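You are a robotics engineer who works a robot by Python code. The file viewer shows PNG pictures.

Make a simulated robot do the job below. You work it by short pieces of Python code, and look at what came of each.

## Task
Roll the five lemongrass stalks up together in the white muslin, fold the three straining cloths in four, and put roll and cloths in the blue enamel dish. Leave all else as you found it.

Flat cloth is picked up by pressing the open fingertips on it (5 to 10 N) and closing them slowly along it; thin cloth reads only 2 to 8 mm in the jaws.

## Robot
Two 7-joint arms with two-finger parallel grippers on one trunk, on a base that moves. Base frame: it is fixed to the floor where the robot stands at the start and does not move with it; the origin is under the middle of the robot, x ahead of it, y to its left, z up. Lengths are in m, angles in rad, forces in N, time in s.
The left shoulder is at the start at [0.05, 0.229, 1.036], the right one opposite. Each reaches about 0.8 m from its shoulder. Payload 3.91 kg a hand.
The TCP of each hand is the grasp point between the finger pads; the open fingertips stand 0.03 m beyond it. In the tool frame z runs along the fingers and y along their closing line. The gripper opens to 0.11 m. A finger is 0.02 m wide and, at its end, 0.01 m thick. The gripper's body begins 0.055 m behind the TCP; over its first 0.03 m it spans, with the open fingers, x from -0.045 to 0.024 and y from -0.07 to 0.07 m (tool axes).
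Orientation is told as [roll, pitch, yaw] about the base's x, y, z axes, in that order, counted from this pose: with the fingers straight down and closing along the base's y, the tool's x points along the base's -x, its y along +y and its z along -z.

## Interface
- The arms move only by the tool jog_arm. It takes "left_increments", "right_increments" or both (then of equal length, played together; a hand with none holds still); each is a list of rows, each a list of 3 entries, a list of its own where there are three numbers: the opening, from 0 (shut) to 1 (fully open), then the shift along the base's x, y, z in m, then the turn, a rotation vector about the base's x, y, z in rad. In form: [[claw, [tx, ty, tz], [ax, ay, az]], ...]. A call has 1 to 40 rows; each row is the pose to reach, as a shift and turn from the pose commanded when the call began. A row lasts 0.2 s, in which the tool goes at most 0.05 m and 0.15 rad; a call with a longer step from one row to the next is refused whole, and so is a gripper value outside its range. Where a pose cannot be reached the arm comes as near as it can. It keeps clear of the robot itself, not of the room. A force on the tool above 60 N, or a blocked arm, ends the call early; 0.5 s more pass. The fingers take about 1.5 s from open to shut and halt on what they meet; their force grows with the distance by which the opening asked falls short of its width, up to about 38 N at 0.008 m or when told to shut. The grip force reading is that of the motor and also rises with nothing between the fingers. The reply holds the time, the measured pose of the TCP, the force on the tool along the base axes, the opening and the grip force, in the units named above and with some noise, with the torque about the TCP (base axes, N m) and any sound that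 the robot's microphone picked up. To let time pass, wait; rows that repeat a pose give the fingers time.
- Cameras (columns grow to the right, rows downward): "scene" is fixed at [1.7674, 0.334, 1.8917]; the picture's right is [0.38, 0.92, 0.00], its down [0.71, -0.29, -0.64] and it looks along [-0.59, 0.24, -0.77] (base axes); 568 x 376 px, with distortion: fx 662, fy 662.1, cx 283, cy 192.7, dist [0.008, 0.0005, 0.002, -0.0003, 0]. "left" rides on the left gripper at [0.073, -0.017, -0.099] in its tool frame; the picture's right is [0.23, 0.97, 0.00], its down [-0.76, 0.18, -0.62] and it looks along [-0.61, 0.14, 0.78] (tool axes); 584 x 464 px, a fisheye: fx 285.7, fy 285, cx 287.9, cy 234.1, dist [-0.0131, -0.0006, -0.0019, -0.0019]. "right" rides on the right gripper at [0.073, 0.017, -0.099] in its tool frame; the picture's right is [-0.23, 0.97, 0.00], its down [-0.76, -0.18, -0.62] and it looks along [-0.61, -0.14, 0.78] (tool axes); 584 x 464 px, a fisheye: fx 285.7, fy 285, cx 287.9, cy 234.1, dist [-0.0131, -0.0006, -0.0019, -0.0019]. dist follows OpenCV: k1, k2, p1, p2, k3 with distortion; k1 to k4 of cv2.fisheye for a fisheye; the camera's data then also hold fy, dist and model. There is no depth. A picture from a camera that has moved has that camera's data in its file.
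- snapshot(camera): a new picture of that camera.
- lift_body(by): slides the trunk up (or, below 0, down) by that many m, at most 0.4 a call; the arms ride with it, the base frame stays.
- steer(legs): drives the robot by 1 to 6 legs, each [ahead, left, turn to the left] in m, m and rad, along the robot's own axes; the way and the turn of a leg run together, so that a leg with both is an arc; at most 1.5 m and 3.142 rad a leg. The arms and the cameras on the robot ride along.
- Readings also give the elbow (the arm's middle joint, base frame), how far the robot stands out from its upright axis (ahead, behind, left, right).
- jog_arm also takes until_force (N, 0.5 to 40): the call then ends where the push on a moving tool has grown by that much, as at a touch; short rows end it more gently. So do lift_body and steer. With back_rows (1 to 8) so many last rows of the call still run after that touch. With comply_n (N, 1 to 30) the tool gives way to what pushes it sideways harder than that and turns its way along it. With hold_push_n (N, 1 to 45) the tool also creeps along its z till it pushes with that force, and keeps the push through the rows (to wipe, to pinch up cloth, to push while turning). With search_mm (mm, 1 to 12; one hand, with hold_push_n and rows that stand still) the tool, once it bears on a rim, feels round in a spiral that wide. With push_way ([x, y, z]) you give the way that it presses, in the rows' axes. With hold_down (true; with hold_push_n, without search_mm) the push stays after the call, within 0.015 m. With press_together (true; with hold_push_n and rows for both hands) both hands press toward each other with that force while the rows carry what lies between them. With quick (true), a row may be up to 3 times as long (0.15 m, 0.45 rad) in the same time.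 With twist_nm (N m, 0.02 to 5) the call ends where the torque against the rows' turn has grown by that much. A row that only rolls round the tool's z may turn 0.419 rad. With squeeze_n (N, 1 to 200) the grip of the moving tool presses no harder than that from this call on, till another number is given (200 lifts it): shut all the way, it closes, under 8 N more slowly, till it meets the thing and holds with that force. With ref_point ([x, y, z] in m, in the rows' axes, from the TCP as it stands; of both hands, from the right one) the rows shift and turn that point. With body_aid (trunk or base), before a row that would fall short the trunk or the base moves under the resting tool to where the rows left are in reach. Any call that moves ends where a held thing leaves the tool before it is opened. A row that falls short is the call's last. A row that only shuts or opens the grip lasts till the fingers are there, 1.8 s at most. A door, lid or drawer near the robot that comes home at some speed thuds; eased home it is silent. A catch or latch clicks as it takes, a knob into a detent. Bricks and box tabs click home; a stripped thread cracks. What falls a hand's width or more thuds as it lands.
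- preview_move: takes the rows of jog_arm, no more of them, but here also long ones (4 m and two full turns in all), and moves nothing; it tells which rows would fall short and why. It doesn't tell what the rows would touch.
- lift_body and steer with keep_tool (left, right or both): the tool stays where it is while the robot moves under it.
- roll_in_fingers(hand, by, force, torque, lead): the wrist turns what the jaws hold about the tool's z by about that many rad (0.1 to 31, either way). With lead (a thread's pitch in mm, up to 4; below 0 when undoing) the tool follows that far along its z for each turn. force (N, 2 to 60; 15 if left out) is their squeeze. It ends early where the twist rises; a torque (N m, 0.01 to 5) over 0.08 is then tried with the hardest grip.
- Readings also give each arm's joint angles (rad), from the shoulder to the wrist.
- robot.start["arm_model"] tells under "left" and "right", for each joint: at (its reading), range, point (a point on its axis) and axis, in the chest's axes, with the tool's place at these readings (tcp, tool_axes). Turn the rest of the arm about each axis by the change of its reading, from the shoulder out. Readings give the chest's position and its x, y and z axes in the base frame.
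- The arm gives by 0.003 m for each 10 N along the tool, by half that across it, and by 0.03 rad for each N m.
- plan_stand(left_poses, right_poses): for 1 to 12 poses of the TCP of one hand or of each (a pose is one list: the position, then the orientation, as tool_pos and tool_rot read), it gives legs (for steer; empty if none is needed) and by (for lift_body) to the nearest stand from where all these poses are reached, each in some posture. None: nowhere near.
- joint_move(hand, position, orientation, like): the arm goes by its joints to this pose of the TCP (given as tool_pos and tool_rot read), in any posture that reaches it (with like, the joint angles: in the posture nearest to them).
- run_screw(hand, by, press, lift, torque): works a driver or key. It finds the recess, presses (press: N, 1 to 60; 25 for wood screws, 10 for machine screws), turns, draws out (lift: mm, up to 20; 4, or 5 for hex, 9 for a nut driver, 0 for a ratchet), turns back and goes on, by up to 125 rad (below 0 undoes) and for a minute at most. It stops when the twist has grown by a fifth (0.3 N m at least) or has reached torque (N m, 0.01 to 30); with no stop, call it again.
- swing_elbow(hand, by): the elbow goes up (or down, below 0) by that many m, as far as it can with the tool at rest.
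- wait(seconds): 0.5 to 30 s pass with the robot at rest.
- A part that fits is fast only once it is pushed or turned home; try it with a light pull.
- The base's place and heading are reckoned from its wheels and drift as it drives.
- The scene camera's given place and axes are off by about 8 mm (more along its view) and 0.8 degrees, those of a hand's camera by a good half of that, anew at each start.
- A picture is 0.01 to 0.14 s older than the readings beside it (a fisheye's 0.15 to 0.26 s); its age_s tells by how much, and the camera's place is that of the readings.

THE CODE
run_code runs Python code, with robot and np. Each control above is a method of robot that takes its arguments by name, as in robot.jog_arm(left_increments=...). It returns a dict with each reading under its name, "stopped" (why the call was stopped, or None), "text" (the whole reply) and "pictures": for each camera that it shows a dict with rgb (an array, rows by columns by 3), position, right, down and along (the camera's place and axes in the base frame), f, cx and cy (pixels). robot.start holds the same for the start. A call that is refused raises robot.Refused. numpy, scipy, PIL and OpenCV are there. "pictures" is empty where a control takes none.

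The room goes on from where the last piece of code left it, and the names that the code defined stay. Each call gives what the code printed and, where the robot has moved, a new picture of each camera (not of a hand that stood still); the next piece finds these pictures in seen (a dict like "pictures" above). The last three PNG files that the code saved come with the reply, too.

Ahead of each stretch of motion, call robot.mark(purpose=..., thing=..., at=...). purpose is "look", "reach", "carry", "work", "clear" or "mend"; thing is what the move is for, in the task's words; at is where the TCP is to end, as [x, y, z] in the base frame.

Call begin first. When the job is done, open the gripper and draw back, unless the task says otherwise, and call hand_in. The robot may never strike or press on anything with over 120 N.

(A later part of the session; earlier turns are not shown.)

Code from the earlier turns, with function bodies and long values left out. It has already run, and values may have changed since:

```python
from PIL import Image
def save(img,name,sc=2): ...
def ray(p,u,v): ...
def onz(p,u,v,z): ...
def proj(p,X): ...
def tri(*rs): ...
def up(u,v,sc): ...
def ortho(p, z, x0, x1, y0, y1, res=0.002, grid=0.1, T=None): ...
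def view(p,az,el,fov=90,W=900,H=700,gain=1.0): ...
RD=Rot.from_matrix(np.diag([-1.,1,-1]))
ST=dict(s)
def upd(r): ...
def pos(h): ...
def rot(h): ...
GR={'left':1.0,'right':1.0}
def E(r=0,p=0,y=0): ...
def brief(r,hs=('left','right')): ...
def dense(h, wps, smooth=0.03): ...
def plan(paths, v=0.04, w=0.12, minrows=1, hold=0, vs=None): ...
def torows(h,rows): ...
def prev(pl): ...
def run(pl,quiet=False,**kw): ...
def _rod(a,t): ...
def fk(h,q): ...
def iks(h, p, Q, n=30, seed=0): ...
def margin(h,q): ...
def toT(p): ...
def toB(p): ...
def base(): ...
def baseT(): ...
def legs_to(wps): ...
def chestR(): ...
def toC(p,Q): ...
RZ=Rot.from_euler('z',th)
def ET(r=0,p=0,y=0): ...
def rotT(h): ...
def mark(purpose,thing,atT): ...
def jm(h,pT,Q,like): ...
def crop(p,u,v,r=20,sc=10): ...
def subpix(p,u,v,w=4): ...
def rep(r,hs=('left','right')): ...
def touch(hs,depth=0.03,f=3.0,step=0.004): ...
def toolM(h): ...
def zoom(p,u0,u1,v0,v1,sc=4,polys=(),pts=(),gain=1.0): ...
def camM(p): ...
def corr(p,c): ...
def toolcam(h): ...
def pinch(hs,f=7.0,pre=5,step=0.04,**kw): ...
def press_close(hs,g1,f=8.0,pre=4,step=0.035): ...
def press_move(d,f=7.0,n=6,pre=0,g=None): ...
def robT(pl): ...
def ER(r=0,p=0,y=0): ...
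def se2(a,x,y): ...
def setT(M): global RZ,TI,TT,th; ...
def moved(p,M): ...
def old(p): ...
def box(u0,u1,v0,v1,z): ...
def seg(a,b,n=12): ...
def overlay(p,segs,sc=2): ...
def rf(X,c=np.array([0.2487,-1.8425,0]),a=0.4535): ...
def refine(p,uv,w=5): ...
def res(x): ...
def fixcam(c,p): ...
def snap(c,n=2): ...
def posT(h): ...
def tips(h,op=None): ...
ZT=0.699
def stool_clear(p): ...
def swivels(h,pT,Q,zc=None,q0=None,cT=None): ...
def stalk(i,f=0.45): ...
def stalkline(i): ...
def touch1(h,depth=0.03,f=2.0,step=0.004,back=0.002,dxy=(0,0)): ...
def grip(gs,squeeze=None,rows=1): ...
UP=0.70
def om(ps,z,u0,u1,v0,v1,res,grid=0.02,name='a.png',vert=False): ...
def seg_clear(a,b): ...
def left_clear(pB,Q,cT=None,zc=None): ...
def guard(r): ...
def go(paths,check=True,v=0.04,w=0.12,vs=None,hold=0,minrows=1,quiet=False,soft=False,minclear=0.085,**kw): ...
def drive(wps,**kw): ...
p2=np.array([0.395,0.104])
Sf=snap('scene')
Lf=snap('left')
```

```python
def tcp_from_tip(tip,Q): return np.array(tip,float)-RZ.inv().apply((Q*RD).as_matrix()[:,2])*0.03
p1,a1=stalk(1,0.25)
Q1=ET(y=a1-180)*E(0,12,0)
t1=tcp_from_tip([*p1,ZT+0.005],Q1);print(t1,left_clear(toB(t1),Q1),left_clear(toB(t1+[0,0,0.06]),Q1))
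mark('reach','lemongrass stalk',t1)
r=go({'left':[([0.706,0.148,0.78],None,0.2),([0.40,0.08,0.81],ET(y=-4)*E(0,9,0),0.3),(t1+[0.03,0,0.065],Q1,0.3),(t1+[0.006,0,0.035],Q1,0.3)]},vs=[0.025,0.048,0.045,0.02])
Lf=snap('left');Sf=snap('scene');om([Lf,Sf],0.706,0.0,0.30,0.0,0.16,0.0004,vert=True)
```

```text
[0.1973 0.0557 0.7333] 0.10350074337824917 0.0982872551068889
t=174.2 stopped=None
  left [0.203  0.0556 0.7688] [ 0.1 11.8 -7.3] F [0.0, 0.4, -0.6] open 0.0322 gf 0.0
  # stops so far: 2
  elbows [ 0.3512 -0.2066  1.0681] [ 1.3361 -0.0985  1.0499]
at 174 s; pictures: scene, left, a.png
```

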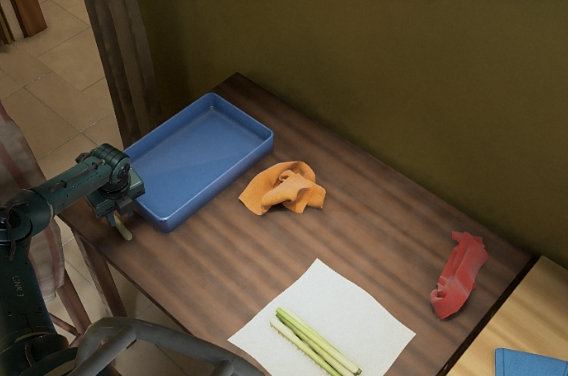

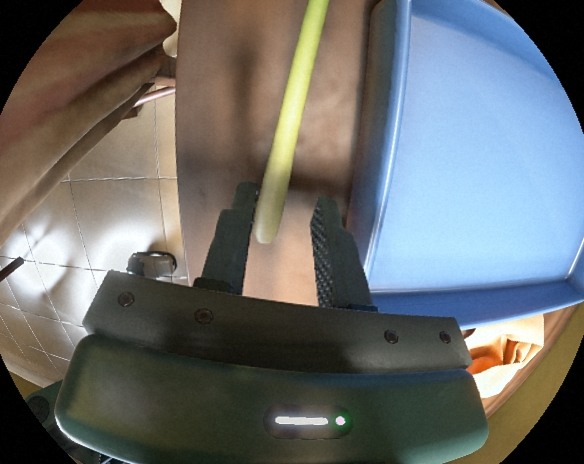

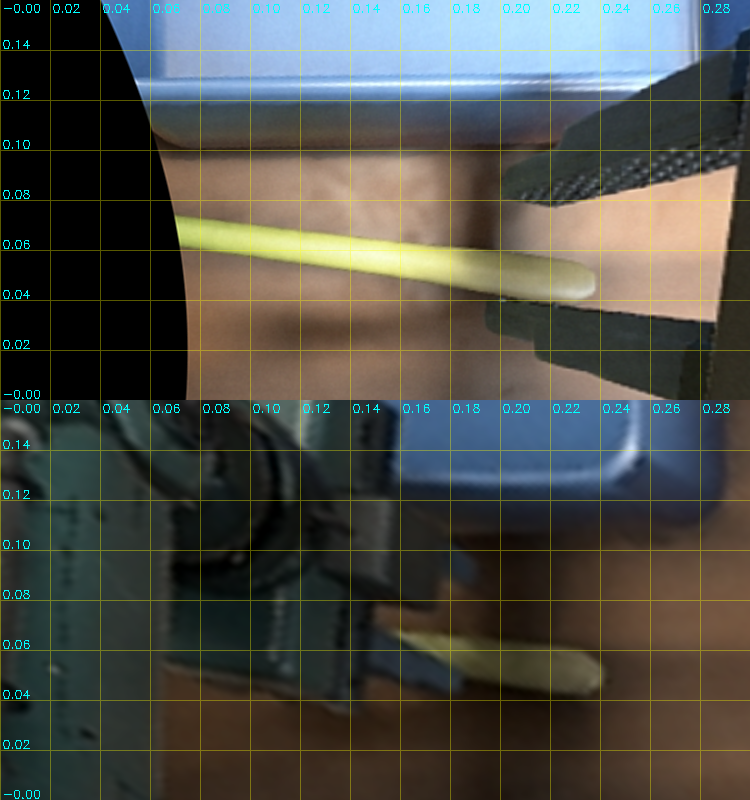

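```python
t1=tcp_from_tip([0.186,0.0525,ZT+0.006],Q1)
r=go({'left':[(t1+[0.001,0,0.027],Q1,None),(t1+[0,0,0.008],Q1,None)]},vs=[0.006,0.01])
r=touch1('left',0.012,f=2,step=0.003,back=0.0005)
r=grip({'left':0.0},squeeze=9)
assert 0.010<ST['left_opening']<0.02
z1=posT('left')[2]
Qp=ET(y=0)*E(0,12,0)
tp=np.array([0.749+0.006,0.131,0.78])
mark('carry','lemongrass stalk',tp-[0,0,0.02])
r=go({'left':[(posT('left')+[0.004,-0.002,0.04],None,None),([0.40,0.06,0.795],ET(y=-5)*E(0,12,0),None),([0.70,0.125,0.795],Qp,None),(tp,Qp,None)]},vs=[0.022,0.045,0.048,0.025])
Lf=snap('left');Sf=snap('scene')
om([Lf,Sf],0.712,0.55,0.83,0.09,0.19,0.0003,vert=True)
```

```text
t=175.6 stopped=None
  left [0.1925 0.0513 0.7418] [ 0.  11.9 -7.3] F [0.0, 0.1, -0.5] open 0.0322 gf 0.0
  # stops so far: 2
  elbows [ 0.3565 -0.1957  1.0559] [ 1.3361 -0.0985  1.0499]
t=177.2 stopped=None
  left [0.1926 0.0515 0.7357] [ 0.  11.9 -7.3] F [0.1, 0.5, -0.6] open 0.0322 gf 0.0
  # a touch in row 4; it went on from row 5
  # stops so far: 2
t=179.0 stopped=None
  left [0.1918 0.0517 0.7356] [ 0.  11.9 -7.3] F [0.2, 0.4, -0.6] open 0.0148 gf 9.0
  # stops so far: 2
t=182.8 stopped=None
  left [0.7553 0.1308 0.7803] [-0.1 12.  -0.2] F [0.1, 0.4, -0.7] open 0.0148 gf 8.8
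  # stops so far: 2
  elbows [ 0.5409 -0.0136  1.0369] [ 1.336  -0.0985  1.051 ]
at 183 s; pictures: scene, left, a.png
```

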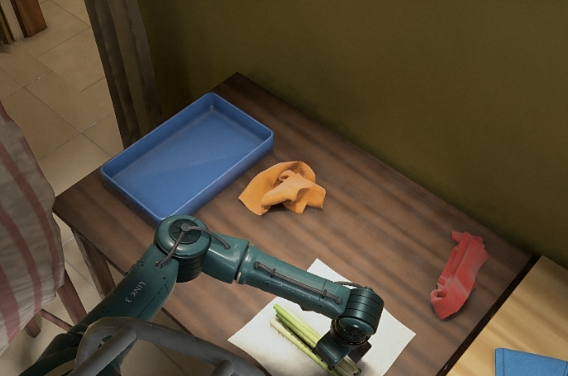

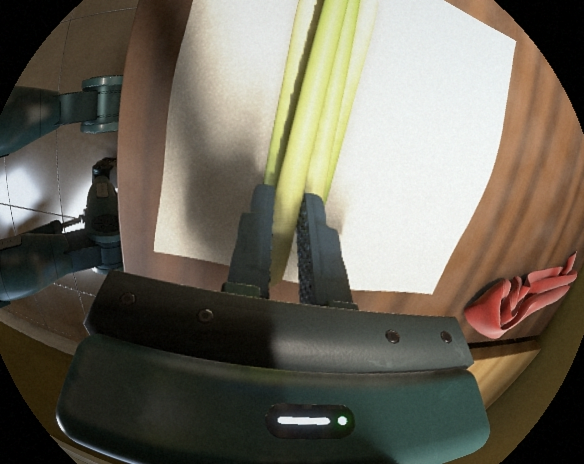

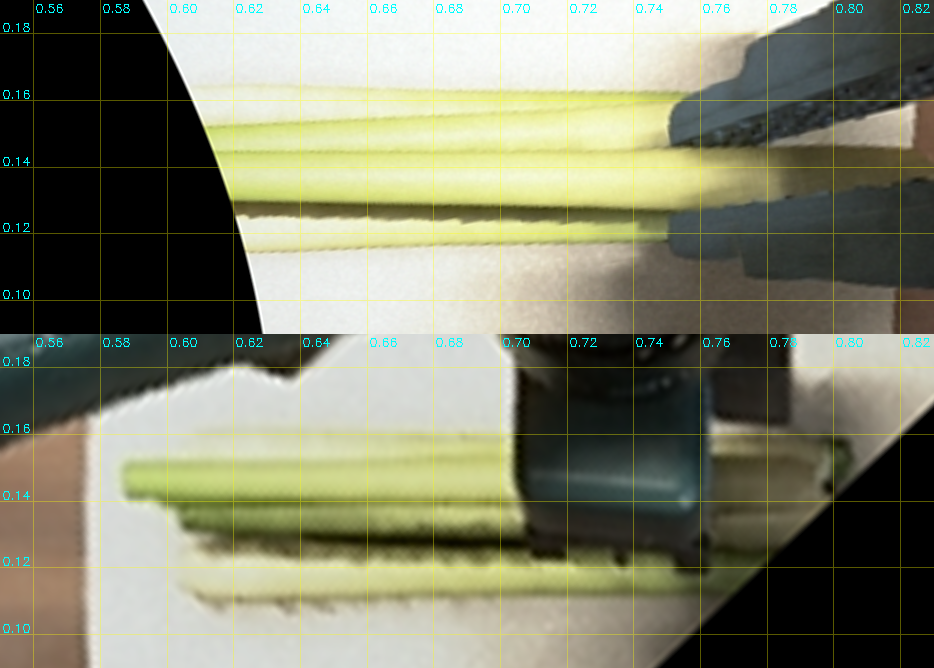

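```python
r=go({'left':[([0.7553,0.1285,0.766],ET(y=-1.8)*E(0,12,0),None)]},v=0.008,hold=1)
r=touch1('left',0.009,f=1.0,step=0.002,back=0.0003)
r=grip({'left':0.21})
Lf=snap('left');om([Lf],0.712,0.56,0.84,0.09,0.19,0.0003)
```

```text
t=183.9 stopped=None
  left [0.7552 0.1285 0.7658] [ 0.3 12.3 -1.5] F [0.2, 0.2, -0.8] open 0.0148 gf 9.1
  # stops so far: 2
  elbows [ 0.5422 -0.0155  1.0299] [ 1.336  -0.0985  1.051 ]
t=185.2 stopped=None
  left [0.7548 0.1287 0.7569] [ 0.3 12.3 -1.5] F [0.0, 0.4, -0.8] open 0.0148 gf 8.7
  # stops so far: 2
t=185.8 stopped=None
  left [0.7549 0.1287 0.7574] [ 0.3 12.3 -1.5] F [0.2, 0.2, -0.6] open 0.0227 gf 0.1
  # stops so far: 2
at 187 s; pictures: scene, left, a.png
```

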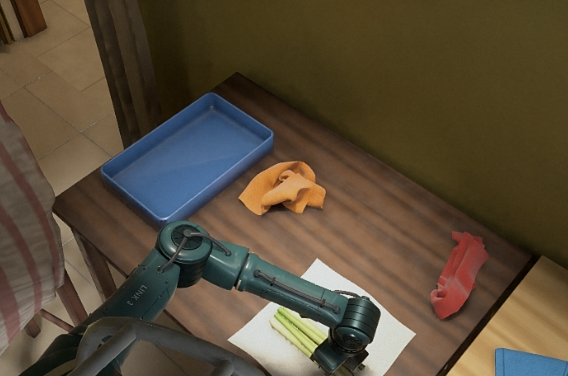

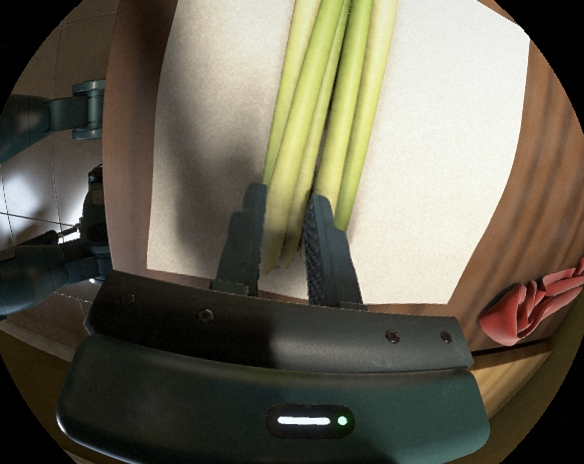

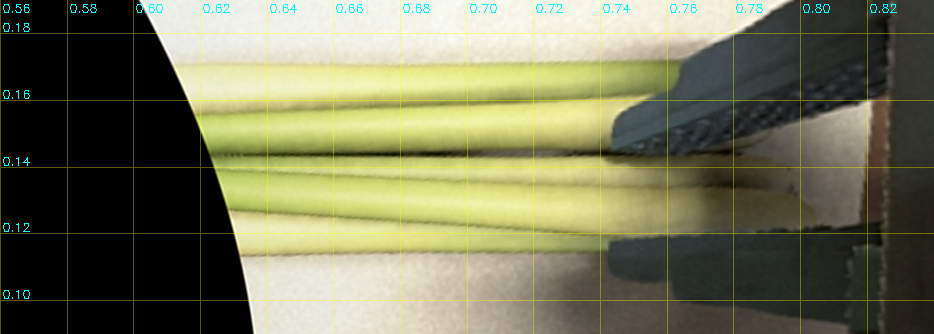

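```python
mark('reach','the white muslin',[0.615,0.07,0.82])
r=go({'left':[([0.757,0.1287,0.79],None,0.21),([0.75,0.02,0.83],ET(y=0),0.4)],'right':[(None,None,None),([0.94,0.02,0.83],ET(y=180),0.4)]},vs=[0.02,0.04])
r=drive([(0.75,-0.335,90),(0.735,-0.285,90)])
Lf=snap('left');Rf=snap('right');Sf=snap('scene')
om([Lf,Rf,Sf],0.7005,0.54,0.86,0.0,0.33,0.0006)
```

```text
t=188.2 stopped=None
  left [0.751  0.0196 0.8302] [-0.1 -0.1 -0.2] F [0.0, 0.2, -0.4] open 0.044 gf 0.1
  right [0.9408 0.0203 0.83  ] [ -0.2  -0.1 179.8] F [0.4, 0.1, 0.1] open 0.0423 gf 0.0
  # stops so far: 2
  elbows [ 0.4602 -0.0554  1.0478] [ 1.2398 -0.023   1.063 ]
legs [[0.015, 0.126, 0.001], [0.05, 0.015, 0.0]]
t=190.7 stopped=None
  left [0.9845 0.5311 0.8301] [-0.2 -0.1 29.2] F [0.1, 0.3, -0.4] open 0.044 gf 0.0 elb [0.769, 0.3229, 1.048]
  right [1.1549 0.6253 0.8284] [  -0.1   -0.2 -150.7] F [-0.4, -0.3, 0.3] open 0.0423 gf 0.0 elb [1.4319, 0.7341, 1.062]
  # stops so far: 2
base (array([ 0.7361, -0.2813]), np.float64(90.27629184380281)) [0.42, 0.3, 0.47, 0.43]
at 191 s; pictures: scene, right, left, a.png
```

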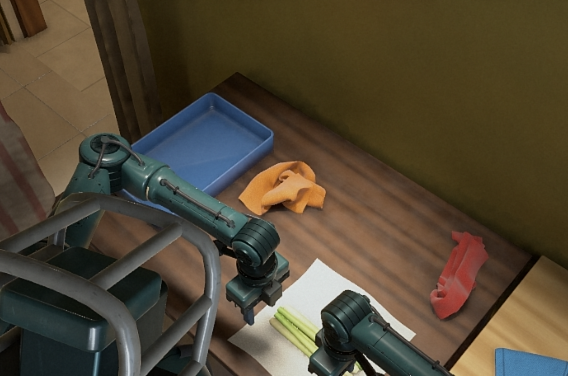

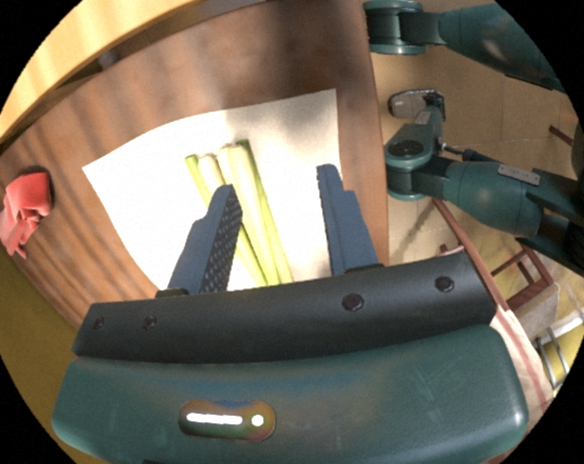

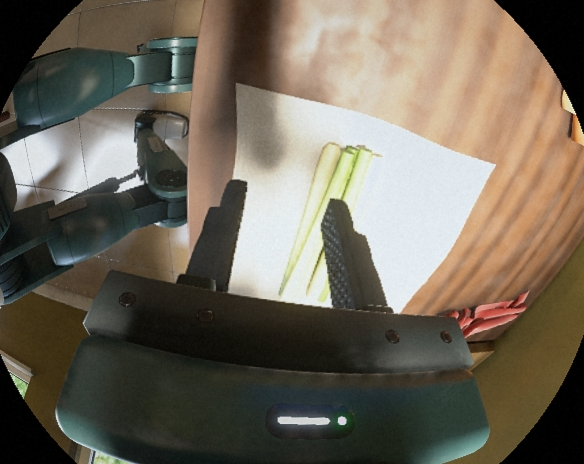

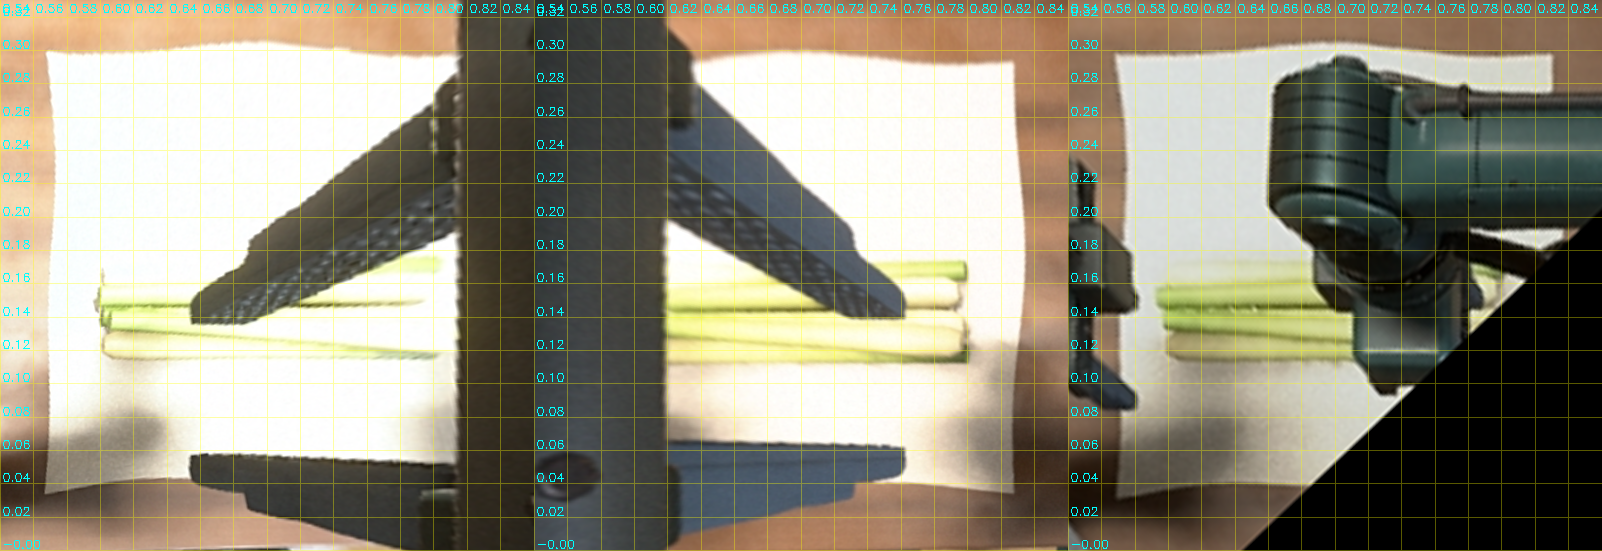

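```python
mark('work','the white muslin',[0.615,0.054,0.73])
r=go({'left':[([0.612,0.0545,0.765],ET(y=0),0.3),([0.612,0.0545,0.7335],None,None)],'right':[([0.784,0.0525,0.765],ET(y=180),0.3),([0.784,0.0525,0.7335],None,None)]},vs=[0.03,0.012],hold=1)
Lf=snap('left');Rf=snap('right')
def press_close(hs,g1=0.0,f=6.5,pre=4,step=0.04,squeeze=30,shift=None):
    g0=max(GR[h] for h in hs); n=int(np.ceil((g0-g1)/step)); inc={}
    for h in hs:
        d=np.zeros(3) if shift is None else RZ.apply([*shift[h],0])
        inc[h+'_increments']=[[GR[h],[0,0,0],[0,0,0]]]*pre+[[GR[h]+(g1-GR[h])*(i+1)/n,[float(z) for z in d*(i+1)/n],[0,0,0]] for i in range(n)]
    r=upd(robot.jog_arm(**inc,hold_push_n=f,squeeze_n=squeeze))
    for h in hs: GR[h]=g1
    rep(r,hs); return r
r=press_close(['left','right'])
Lg=snap('left');Rg=snap('right')
Image.fromarray(np.vstack([np.hstack([zoom(a,190,400,90,290,3),zoom(b,170,380,90,290,3)]) for a,b in((Lf,Rf),(Lg,Rg))])).save('a.png')
```

```text
t=192.4 stopped=None
  left [0.6117 0.0541 0.7336] [-0.  -0.2 -0.2] F [0.2, 0.1, -0.5] open 0.0319 gf 0.1
  right [0.7842 0.0522 0.7334] [   0.     0.  -179.9] F [0.3, -0.2, 0.2] open 0.0333 gf 0.1
  # stops so far: 2
  elbows [ 0.3252 -0.0039  0.9979] [1.0779 0.0404 1.0049]
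t=196.2 stopped=None
  left [0.6125 0.0555 0.7324] [ 0.3 -0.  -0.3] F [0.0, 0.4, 5.8] open 0.002 gf 37.7
  right [0.7834 0.0536 0.7303] [  -0.1   -0.2 -179.9] F [-0.4, 0.3, 7.2] open 0.002 gf 38.5
  # stops so far: 2
at 196 s; pictures: scene, right, left, a.png
```

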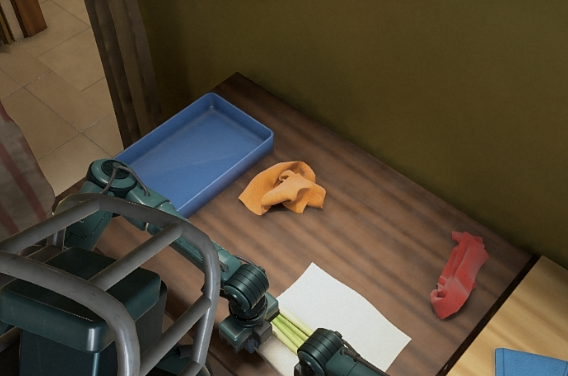

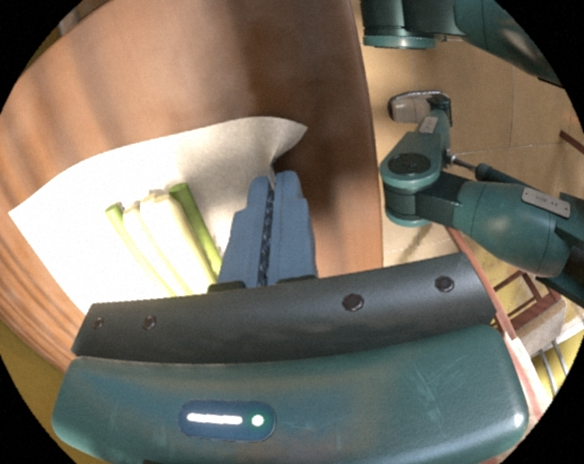

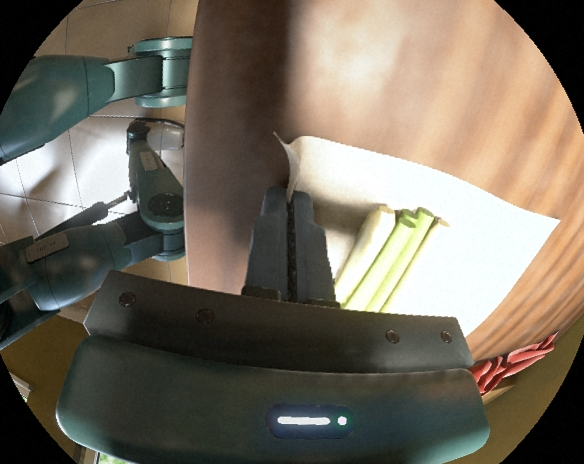

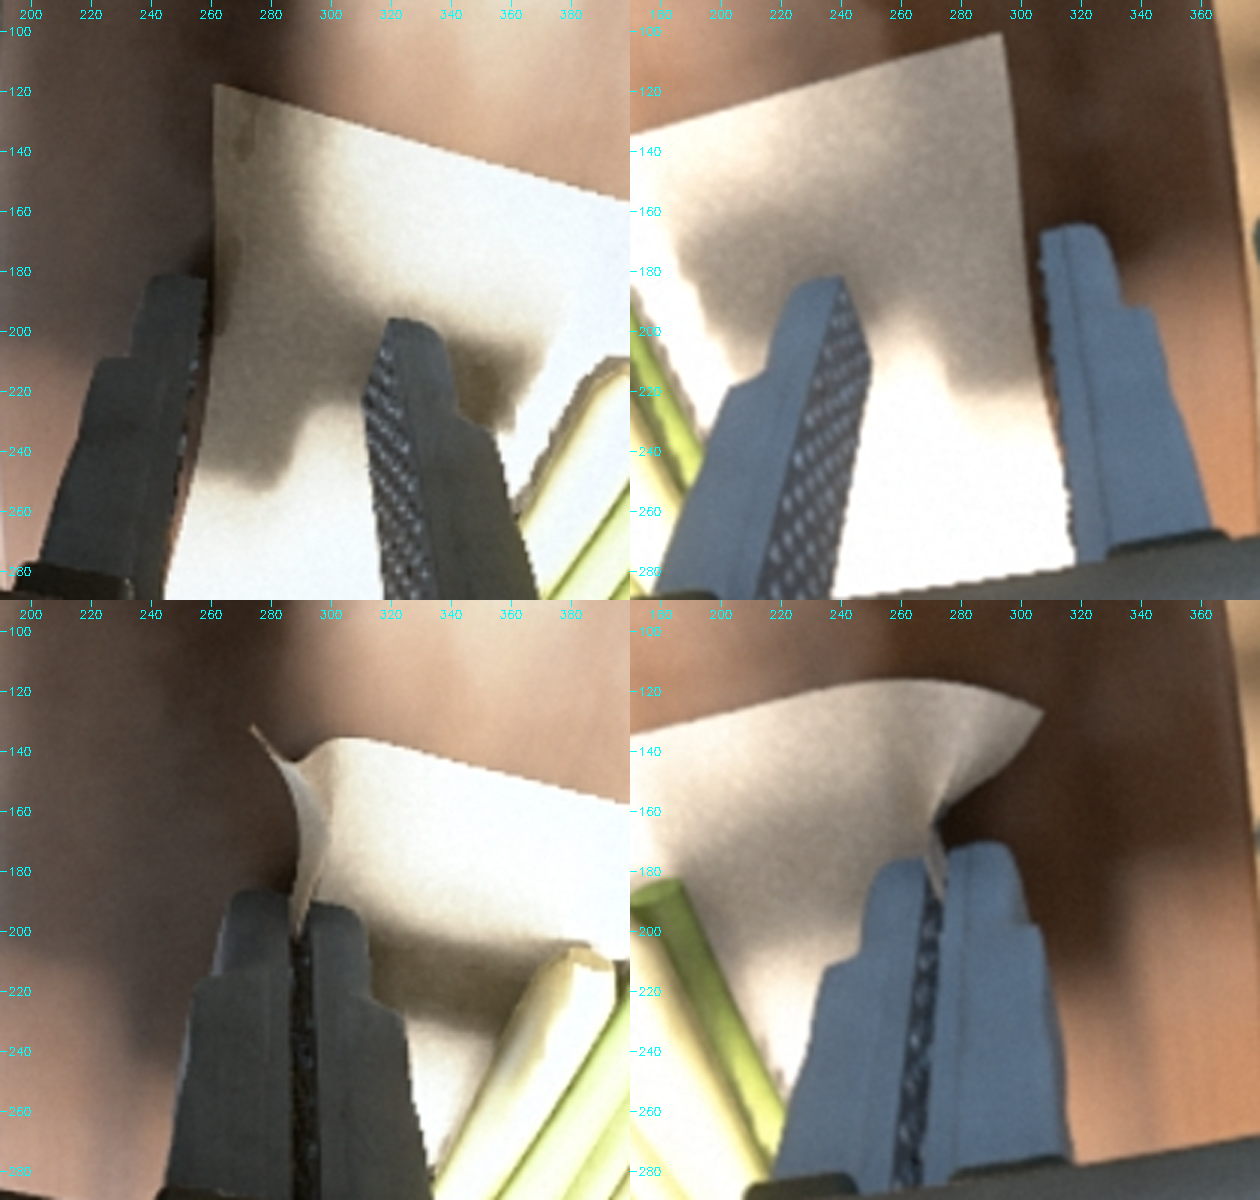

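```python
YAW={'left':0,'right':180}
def Qx(h,tilt,yaw=None): return ET()*E(tilt,0,0)*E(y=YAW[h] if yaw is None else yaw)
def arc(us,pts):
    # pts: (v, height of fingertips over the table, tilt about u)
    return {h:[(tcp_from_tip([u,v,ZT+z],Qx(h,t)),Qx(h,t),None) for v,z,t in pts] for h,u in us.items()}
US={'left':0.6125,'right':0.7834}
mark('work','the white muslin',[0.6125,0.185,0.76])
r=go(arc(US,[(0.057,0.016,0),(0.064,0.030,-4),(0.08,0.046,-10),(0.105,0.055,-17),(0.13,0.050,-23),(0.15,0.042,-27),(0.168,0.038,-30)]),v=0.012,w=0.08)
Lg=snap('left');Rg=snap('right');Sg=snap('scene')
Image.fromarray(np.hstack([zoom(Lg,130,450,40,300,2.5 if 0 else 3),zoom(Rg,130,450,40,300,3)])).save('a.png')
```

```text
t=199.6 stopped=None
  left [0.6128 0.1816 0.7602] [-30.    0.2   0.3] F [0.4, -0.2, -0.3] open 0.002 gf 38.1
  right [0.7843 0.1814 0.76  ] [ 30.1   0.  179.8] F [-0.1, -0.3, 0.1] open 0.002 gf 37.7
  # stops so far: 2
  elbows [0.4307 0.0493 1.    ] [0.9855 0.0612 1.0021]
at 200 s; pictures: scene, right, left, a.png
```

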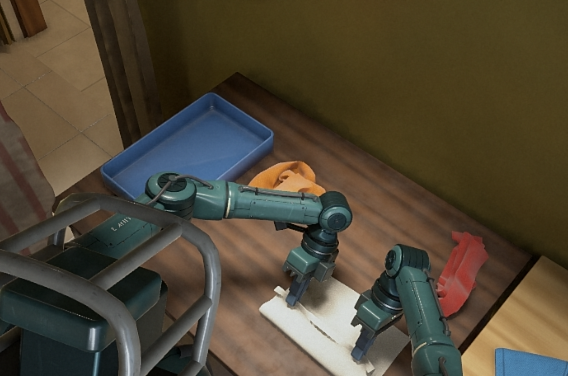

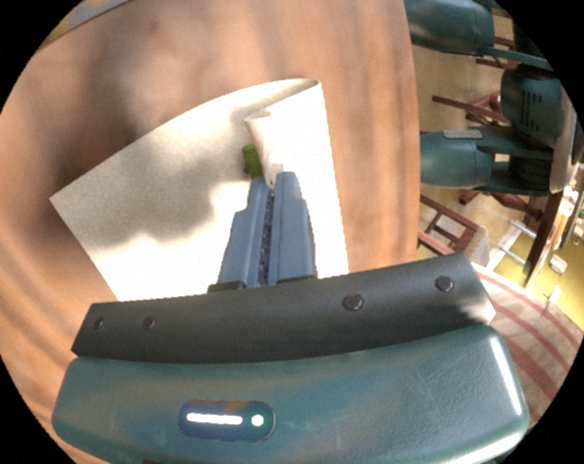

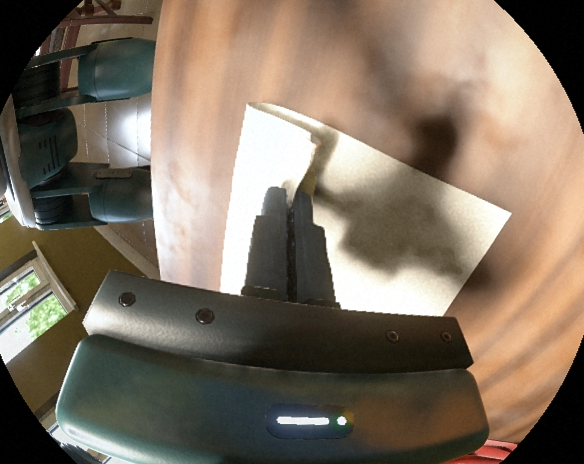

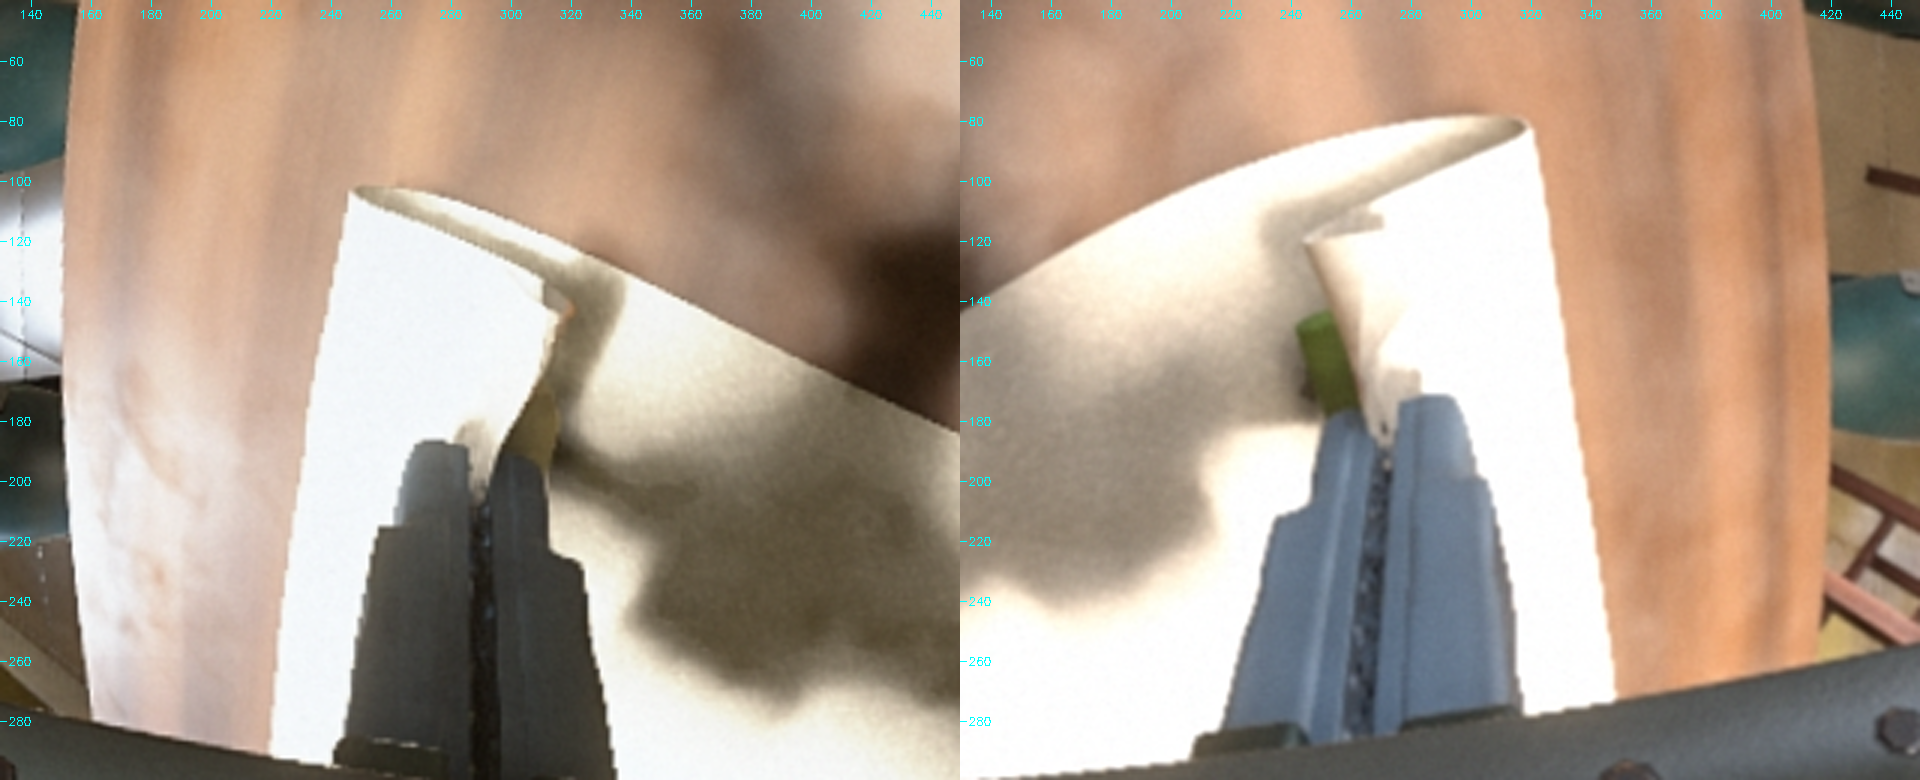

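```python
om([Lg,Rg,Sg],0.708,0.54,0.86,0.06,0.33,0.0006)
Image.fromarray(zoom(Sg,240,440,250,376,7)).save('b.png')
```

```text
at 200 s; pictures: a.png, b.png
```

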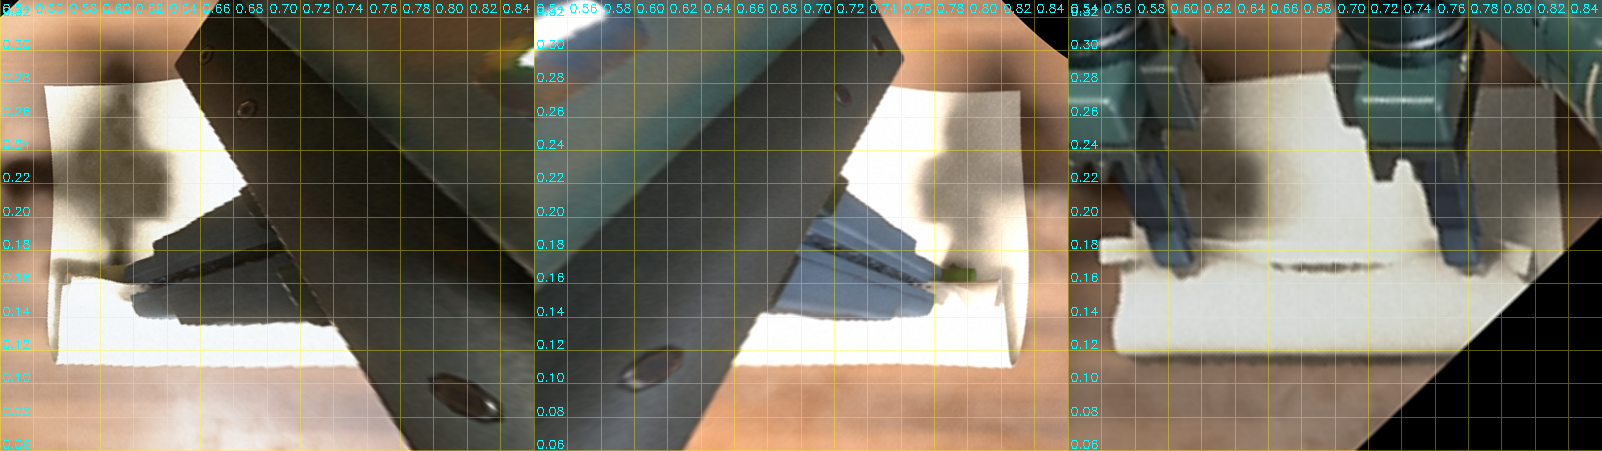

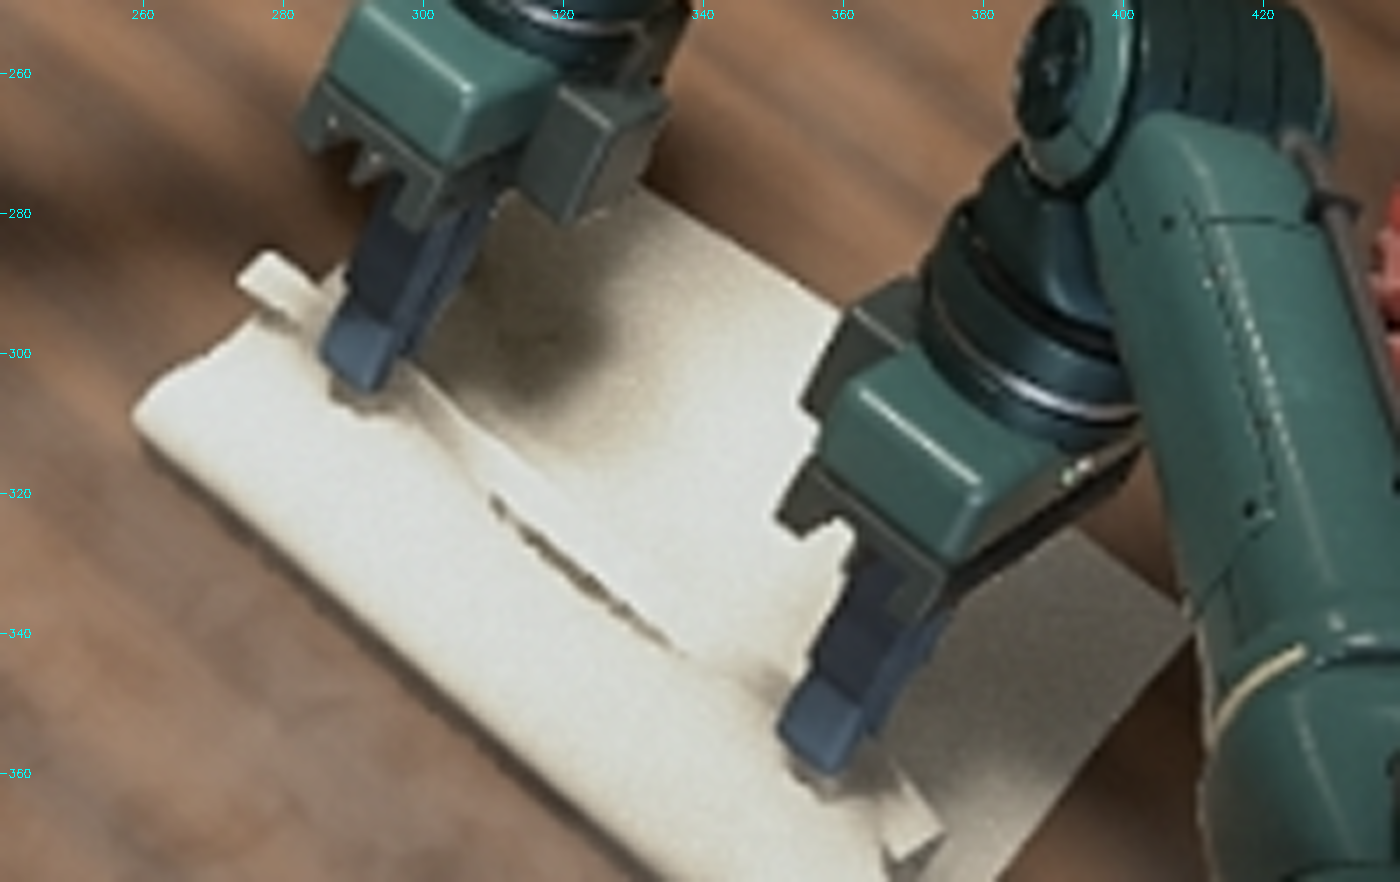

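```python
def arcg(us,pts):
    return {h:[(tcp_from_tip([u,v,ZT+z],Qx(h,t)),Qx(h,t),g) for v,z,t,g in pts] for h,u in us.items()}
r=go(arc(US,[(0.174,0.031,-30),(0.177,0.0245,-30)]),v=0.006,hold=1)
r=grip({'left':0.2,'right':0.2})
r=go(arcg(US,[(0.190,0.021,-27,0.2),(0.205,0.017,-22,0.2),(0.222,0.017,-15,0.2),(0.24,0.045,-8,0.3)]),vs=[0.009,0.009,0.012,0.02],w=0.08)
Lg=snap('left');Rg=snap('right');Sg=snap('scene')
Image.fromarray(zoom(Sg,240,440,250,376,7)).save('b.png')
om([Lg,Rg,Sg],0.703,0.54,0.86,0.06,0.33,0.0006)
```

```text
t=200.8 stopped=None
  left [0.6116 0.192  0.7486] [-30.2  -0.1  -0.1] F [0.5, -0.2, -0.2] open 0.002 gf 38.5
  right [0.7832 0.1924 0.7501] [  30.     0.  -179.6] F [0.1, -0.4, 0.1] open 0.002 gf 37.6
  # stops so far: 2
  elbows [0.4454 0.0514 0.9949] [0.968  0.061  0.9971]
t=201.6 stopped=None
  left [0.6115 0.1921 0.7486] [-30.2  -0.1  -0.1] F [0.3, -0.1, -0.3] open 0.0221 gf 0.0
  right [0.7834 0.1926 0.7501] [  30.     0.  -179.6] F [0.3, -0.3, -0.2] open 0.0218 gf 0.1
  # stops so far: 2
t=203.8 stopped=None
  left [0.6122 0.2453 0.7745] [-8.1  0.   0.2] F [0.1, 0.1, -0.6] open 0.0333 gf 0.1
  right [0.7828 0.2443 0.7736] [  8.2   0.1 179.7] F [0.3, -0.4, 0.2] open 0.0333 gf 0.1
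  # stops so far: 2
  elbows [0.4161 0.0519 1.0241] [0.9986 0.0666 1.0289]
at 204 s; pictures: scene, right, left, b.png, a.png
```

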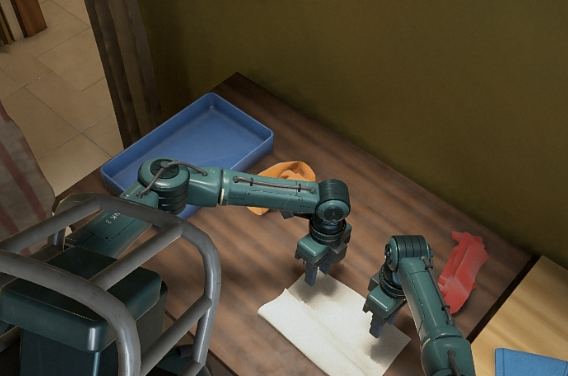

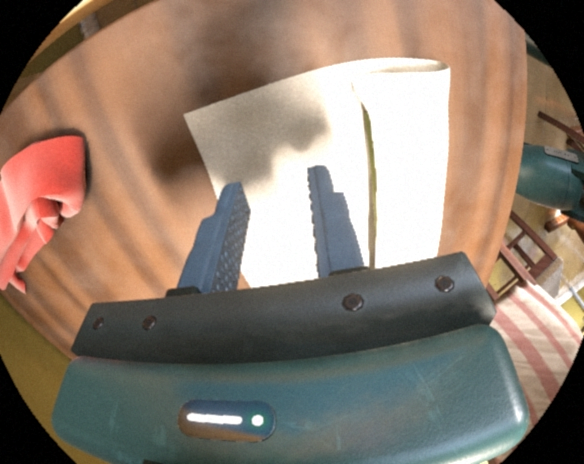

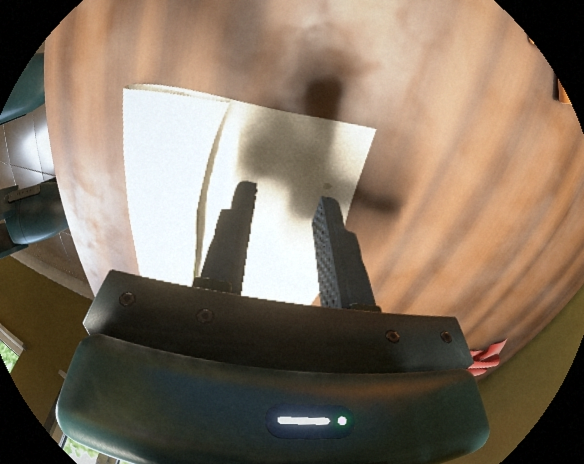

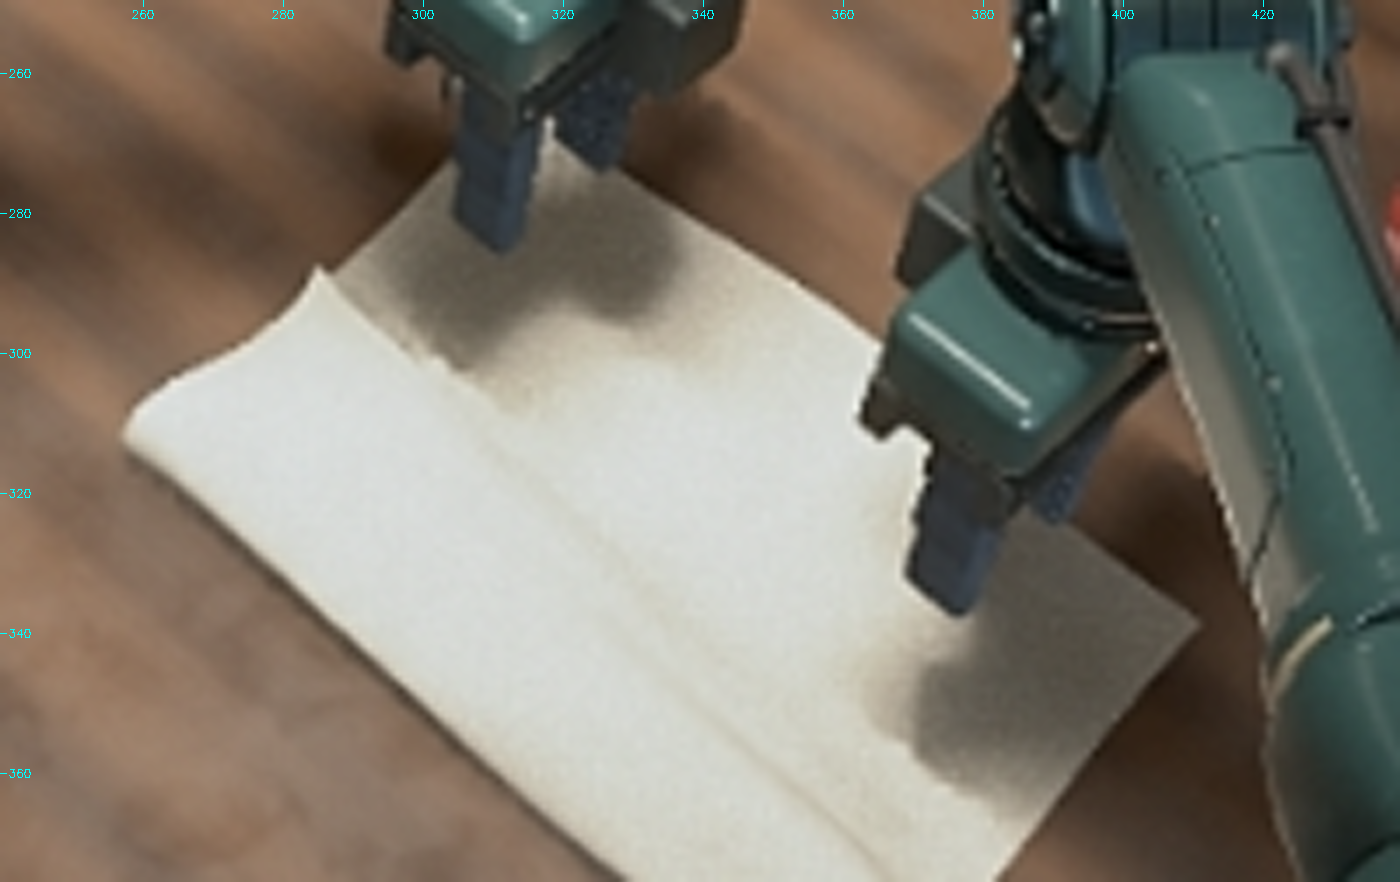

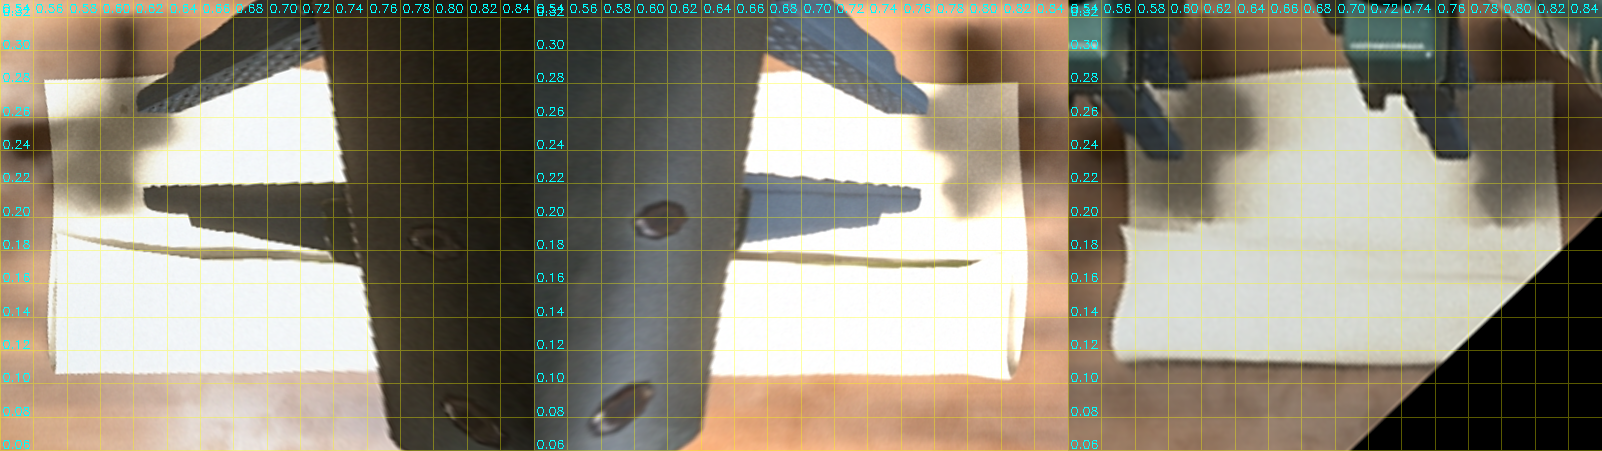

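```python
US={'left':0.625,'right':0.772}
mark('work','the white muslin with the stalks',[0.625,0.128,0.735])
r=go(arcg(US,[(0.165,0.05,0,0.78),(0.146,0.04,0,0.8),(0.146,0.03,0,0.8),(0.146,0.0055,0,0.8)]),vs=[0.025,0.012,0.008,0.01],hold=1)
Lf=snap('left');Rf=snap('right')
r=go(arcg(US,[(0.128,0.0055,0,0.36)]),v=0.0016,squeeze_n=10,hold=1,soft=True)
Lg=snap('left');Rg=snap('right');Sg=snap('scene')
Image.fromarray(np.vstack([np.hstack([zoom(a,150,440,50,300,3),zoom(b,140,430,50,300,3)]) for a,b in((Lf,Rf),(Lg,Rg))])).save('a.png')
Image.fromarray(zoom(Sg,240,440,250,376,7)).save('b.png')
```

```text
t=206.2 stopped=None
  left [0.6255 0.1445 0.734 ] [-0.   0.1 -0. ] F [0.2, 0.2, -0.5] open 0.0874 gf 0.1
  right [0.7726 0.1457 0.7339] [  -0.1    0.1 -179.8] F [-0.2, 0.0, 0.4] open 0.0874 gf 0.0
  # stops so far: 2
  elbows [0.3639 0.0262 1.01  ] [1.0475 0.0555 1.02  ]
t=210.1 stopped=stopped in row 13 (right hand): the held thing left the tool; the commanded pose is now the measured one
  left [0.6249 0.1293 0.7344] [0.2 0.1 0.1] F [0.2, -0.1, -0.4] open 0.0409 gf 3.6
  right [0.771  0.1282 0.7349] [  -0.2    0.  -179.9] F [0.2, -0.4, 0.0] open 0.0386 gf 0.3
  # stops so far: 2
  # stopped in row 13 (right hand): the held thing left the tool; the commanded pose is now the measured one
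  elbows [0.3568 0.022  1.0089] [1.0524 0.0537 1.0191]
at 210 s; pictures: scene, right, left, a.png, b.png
```

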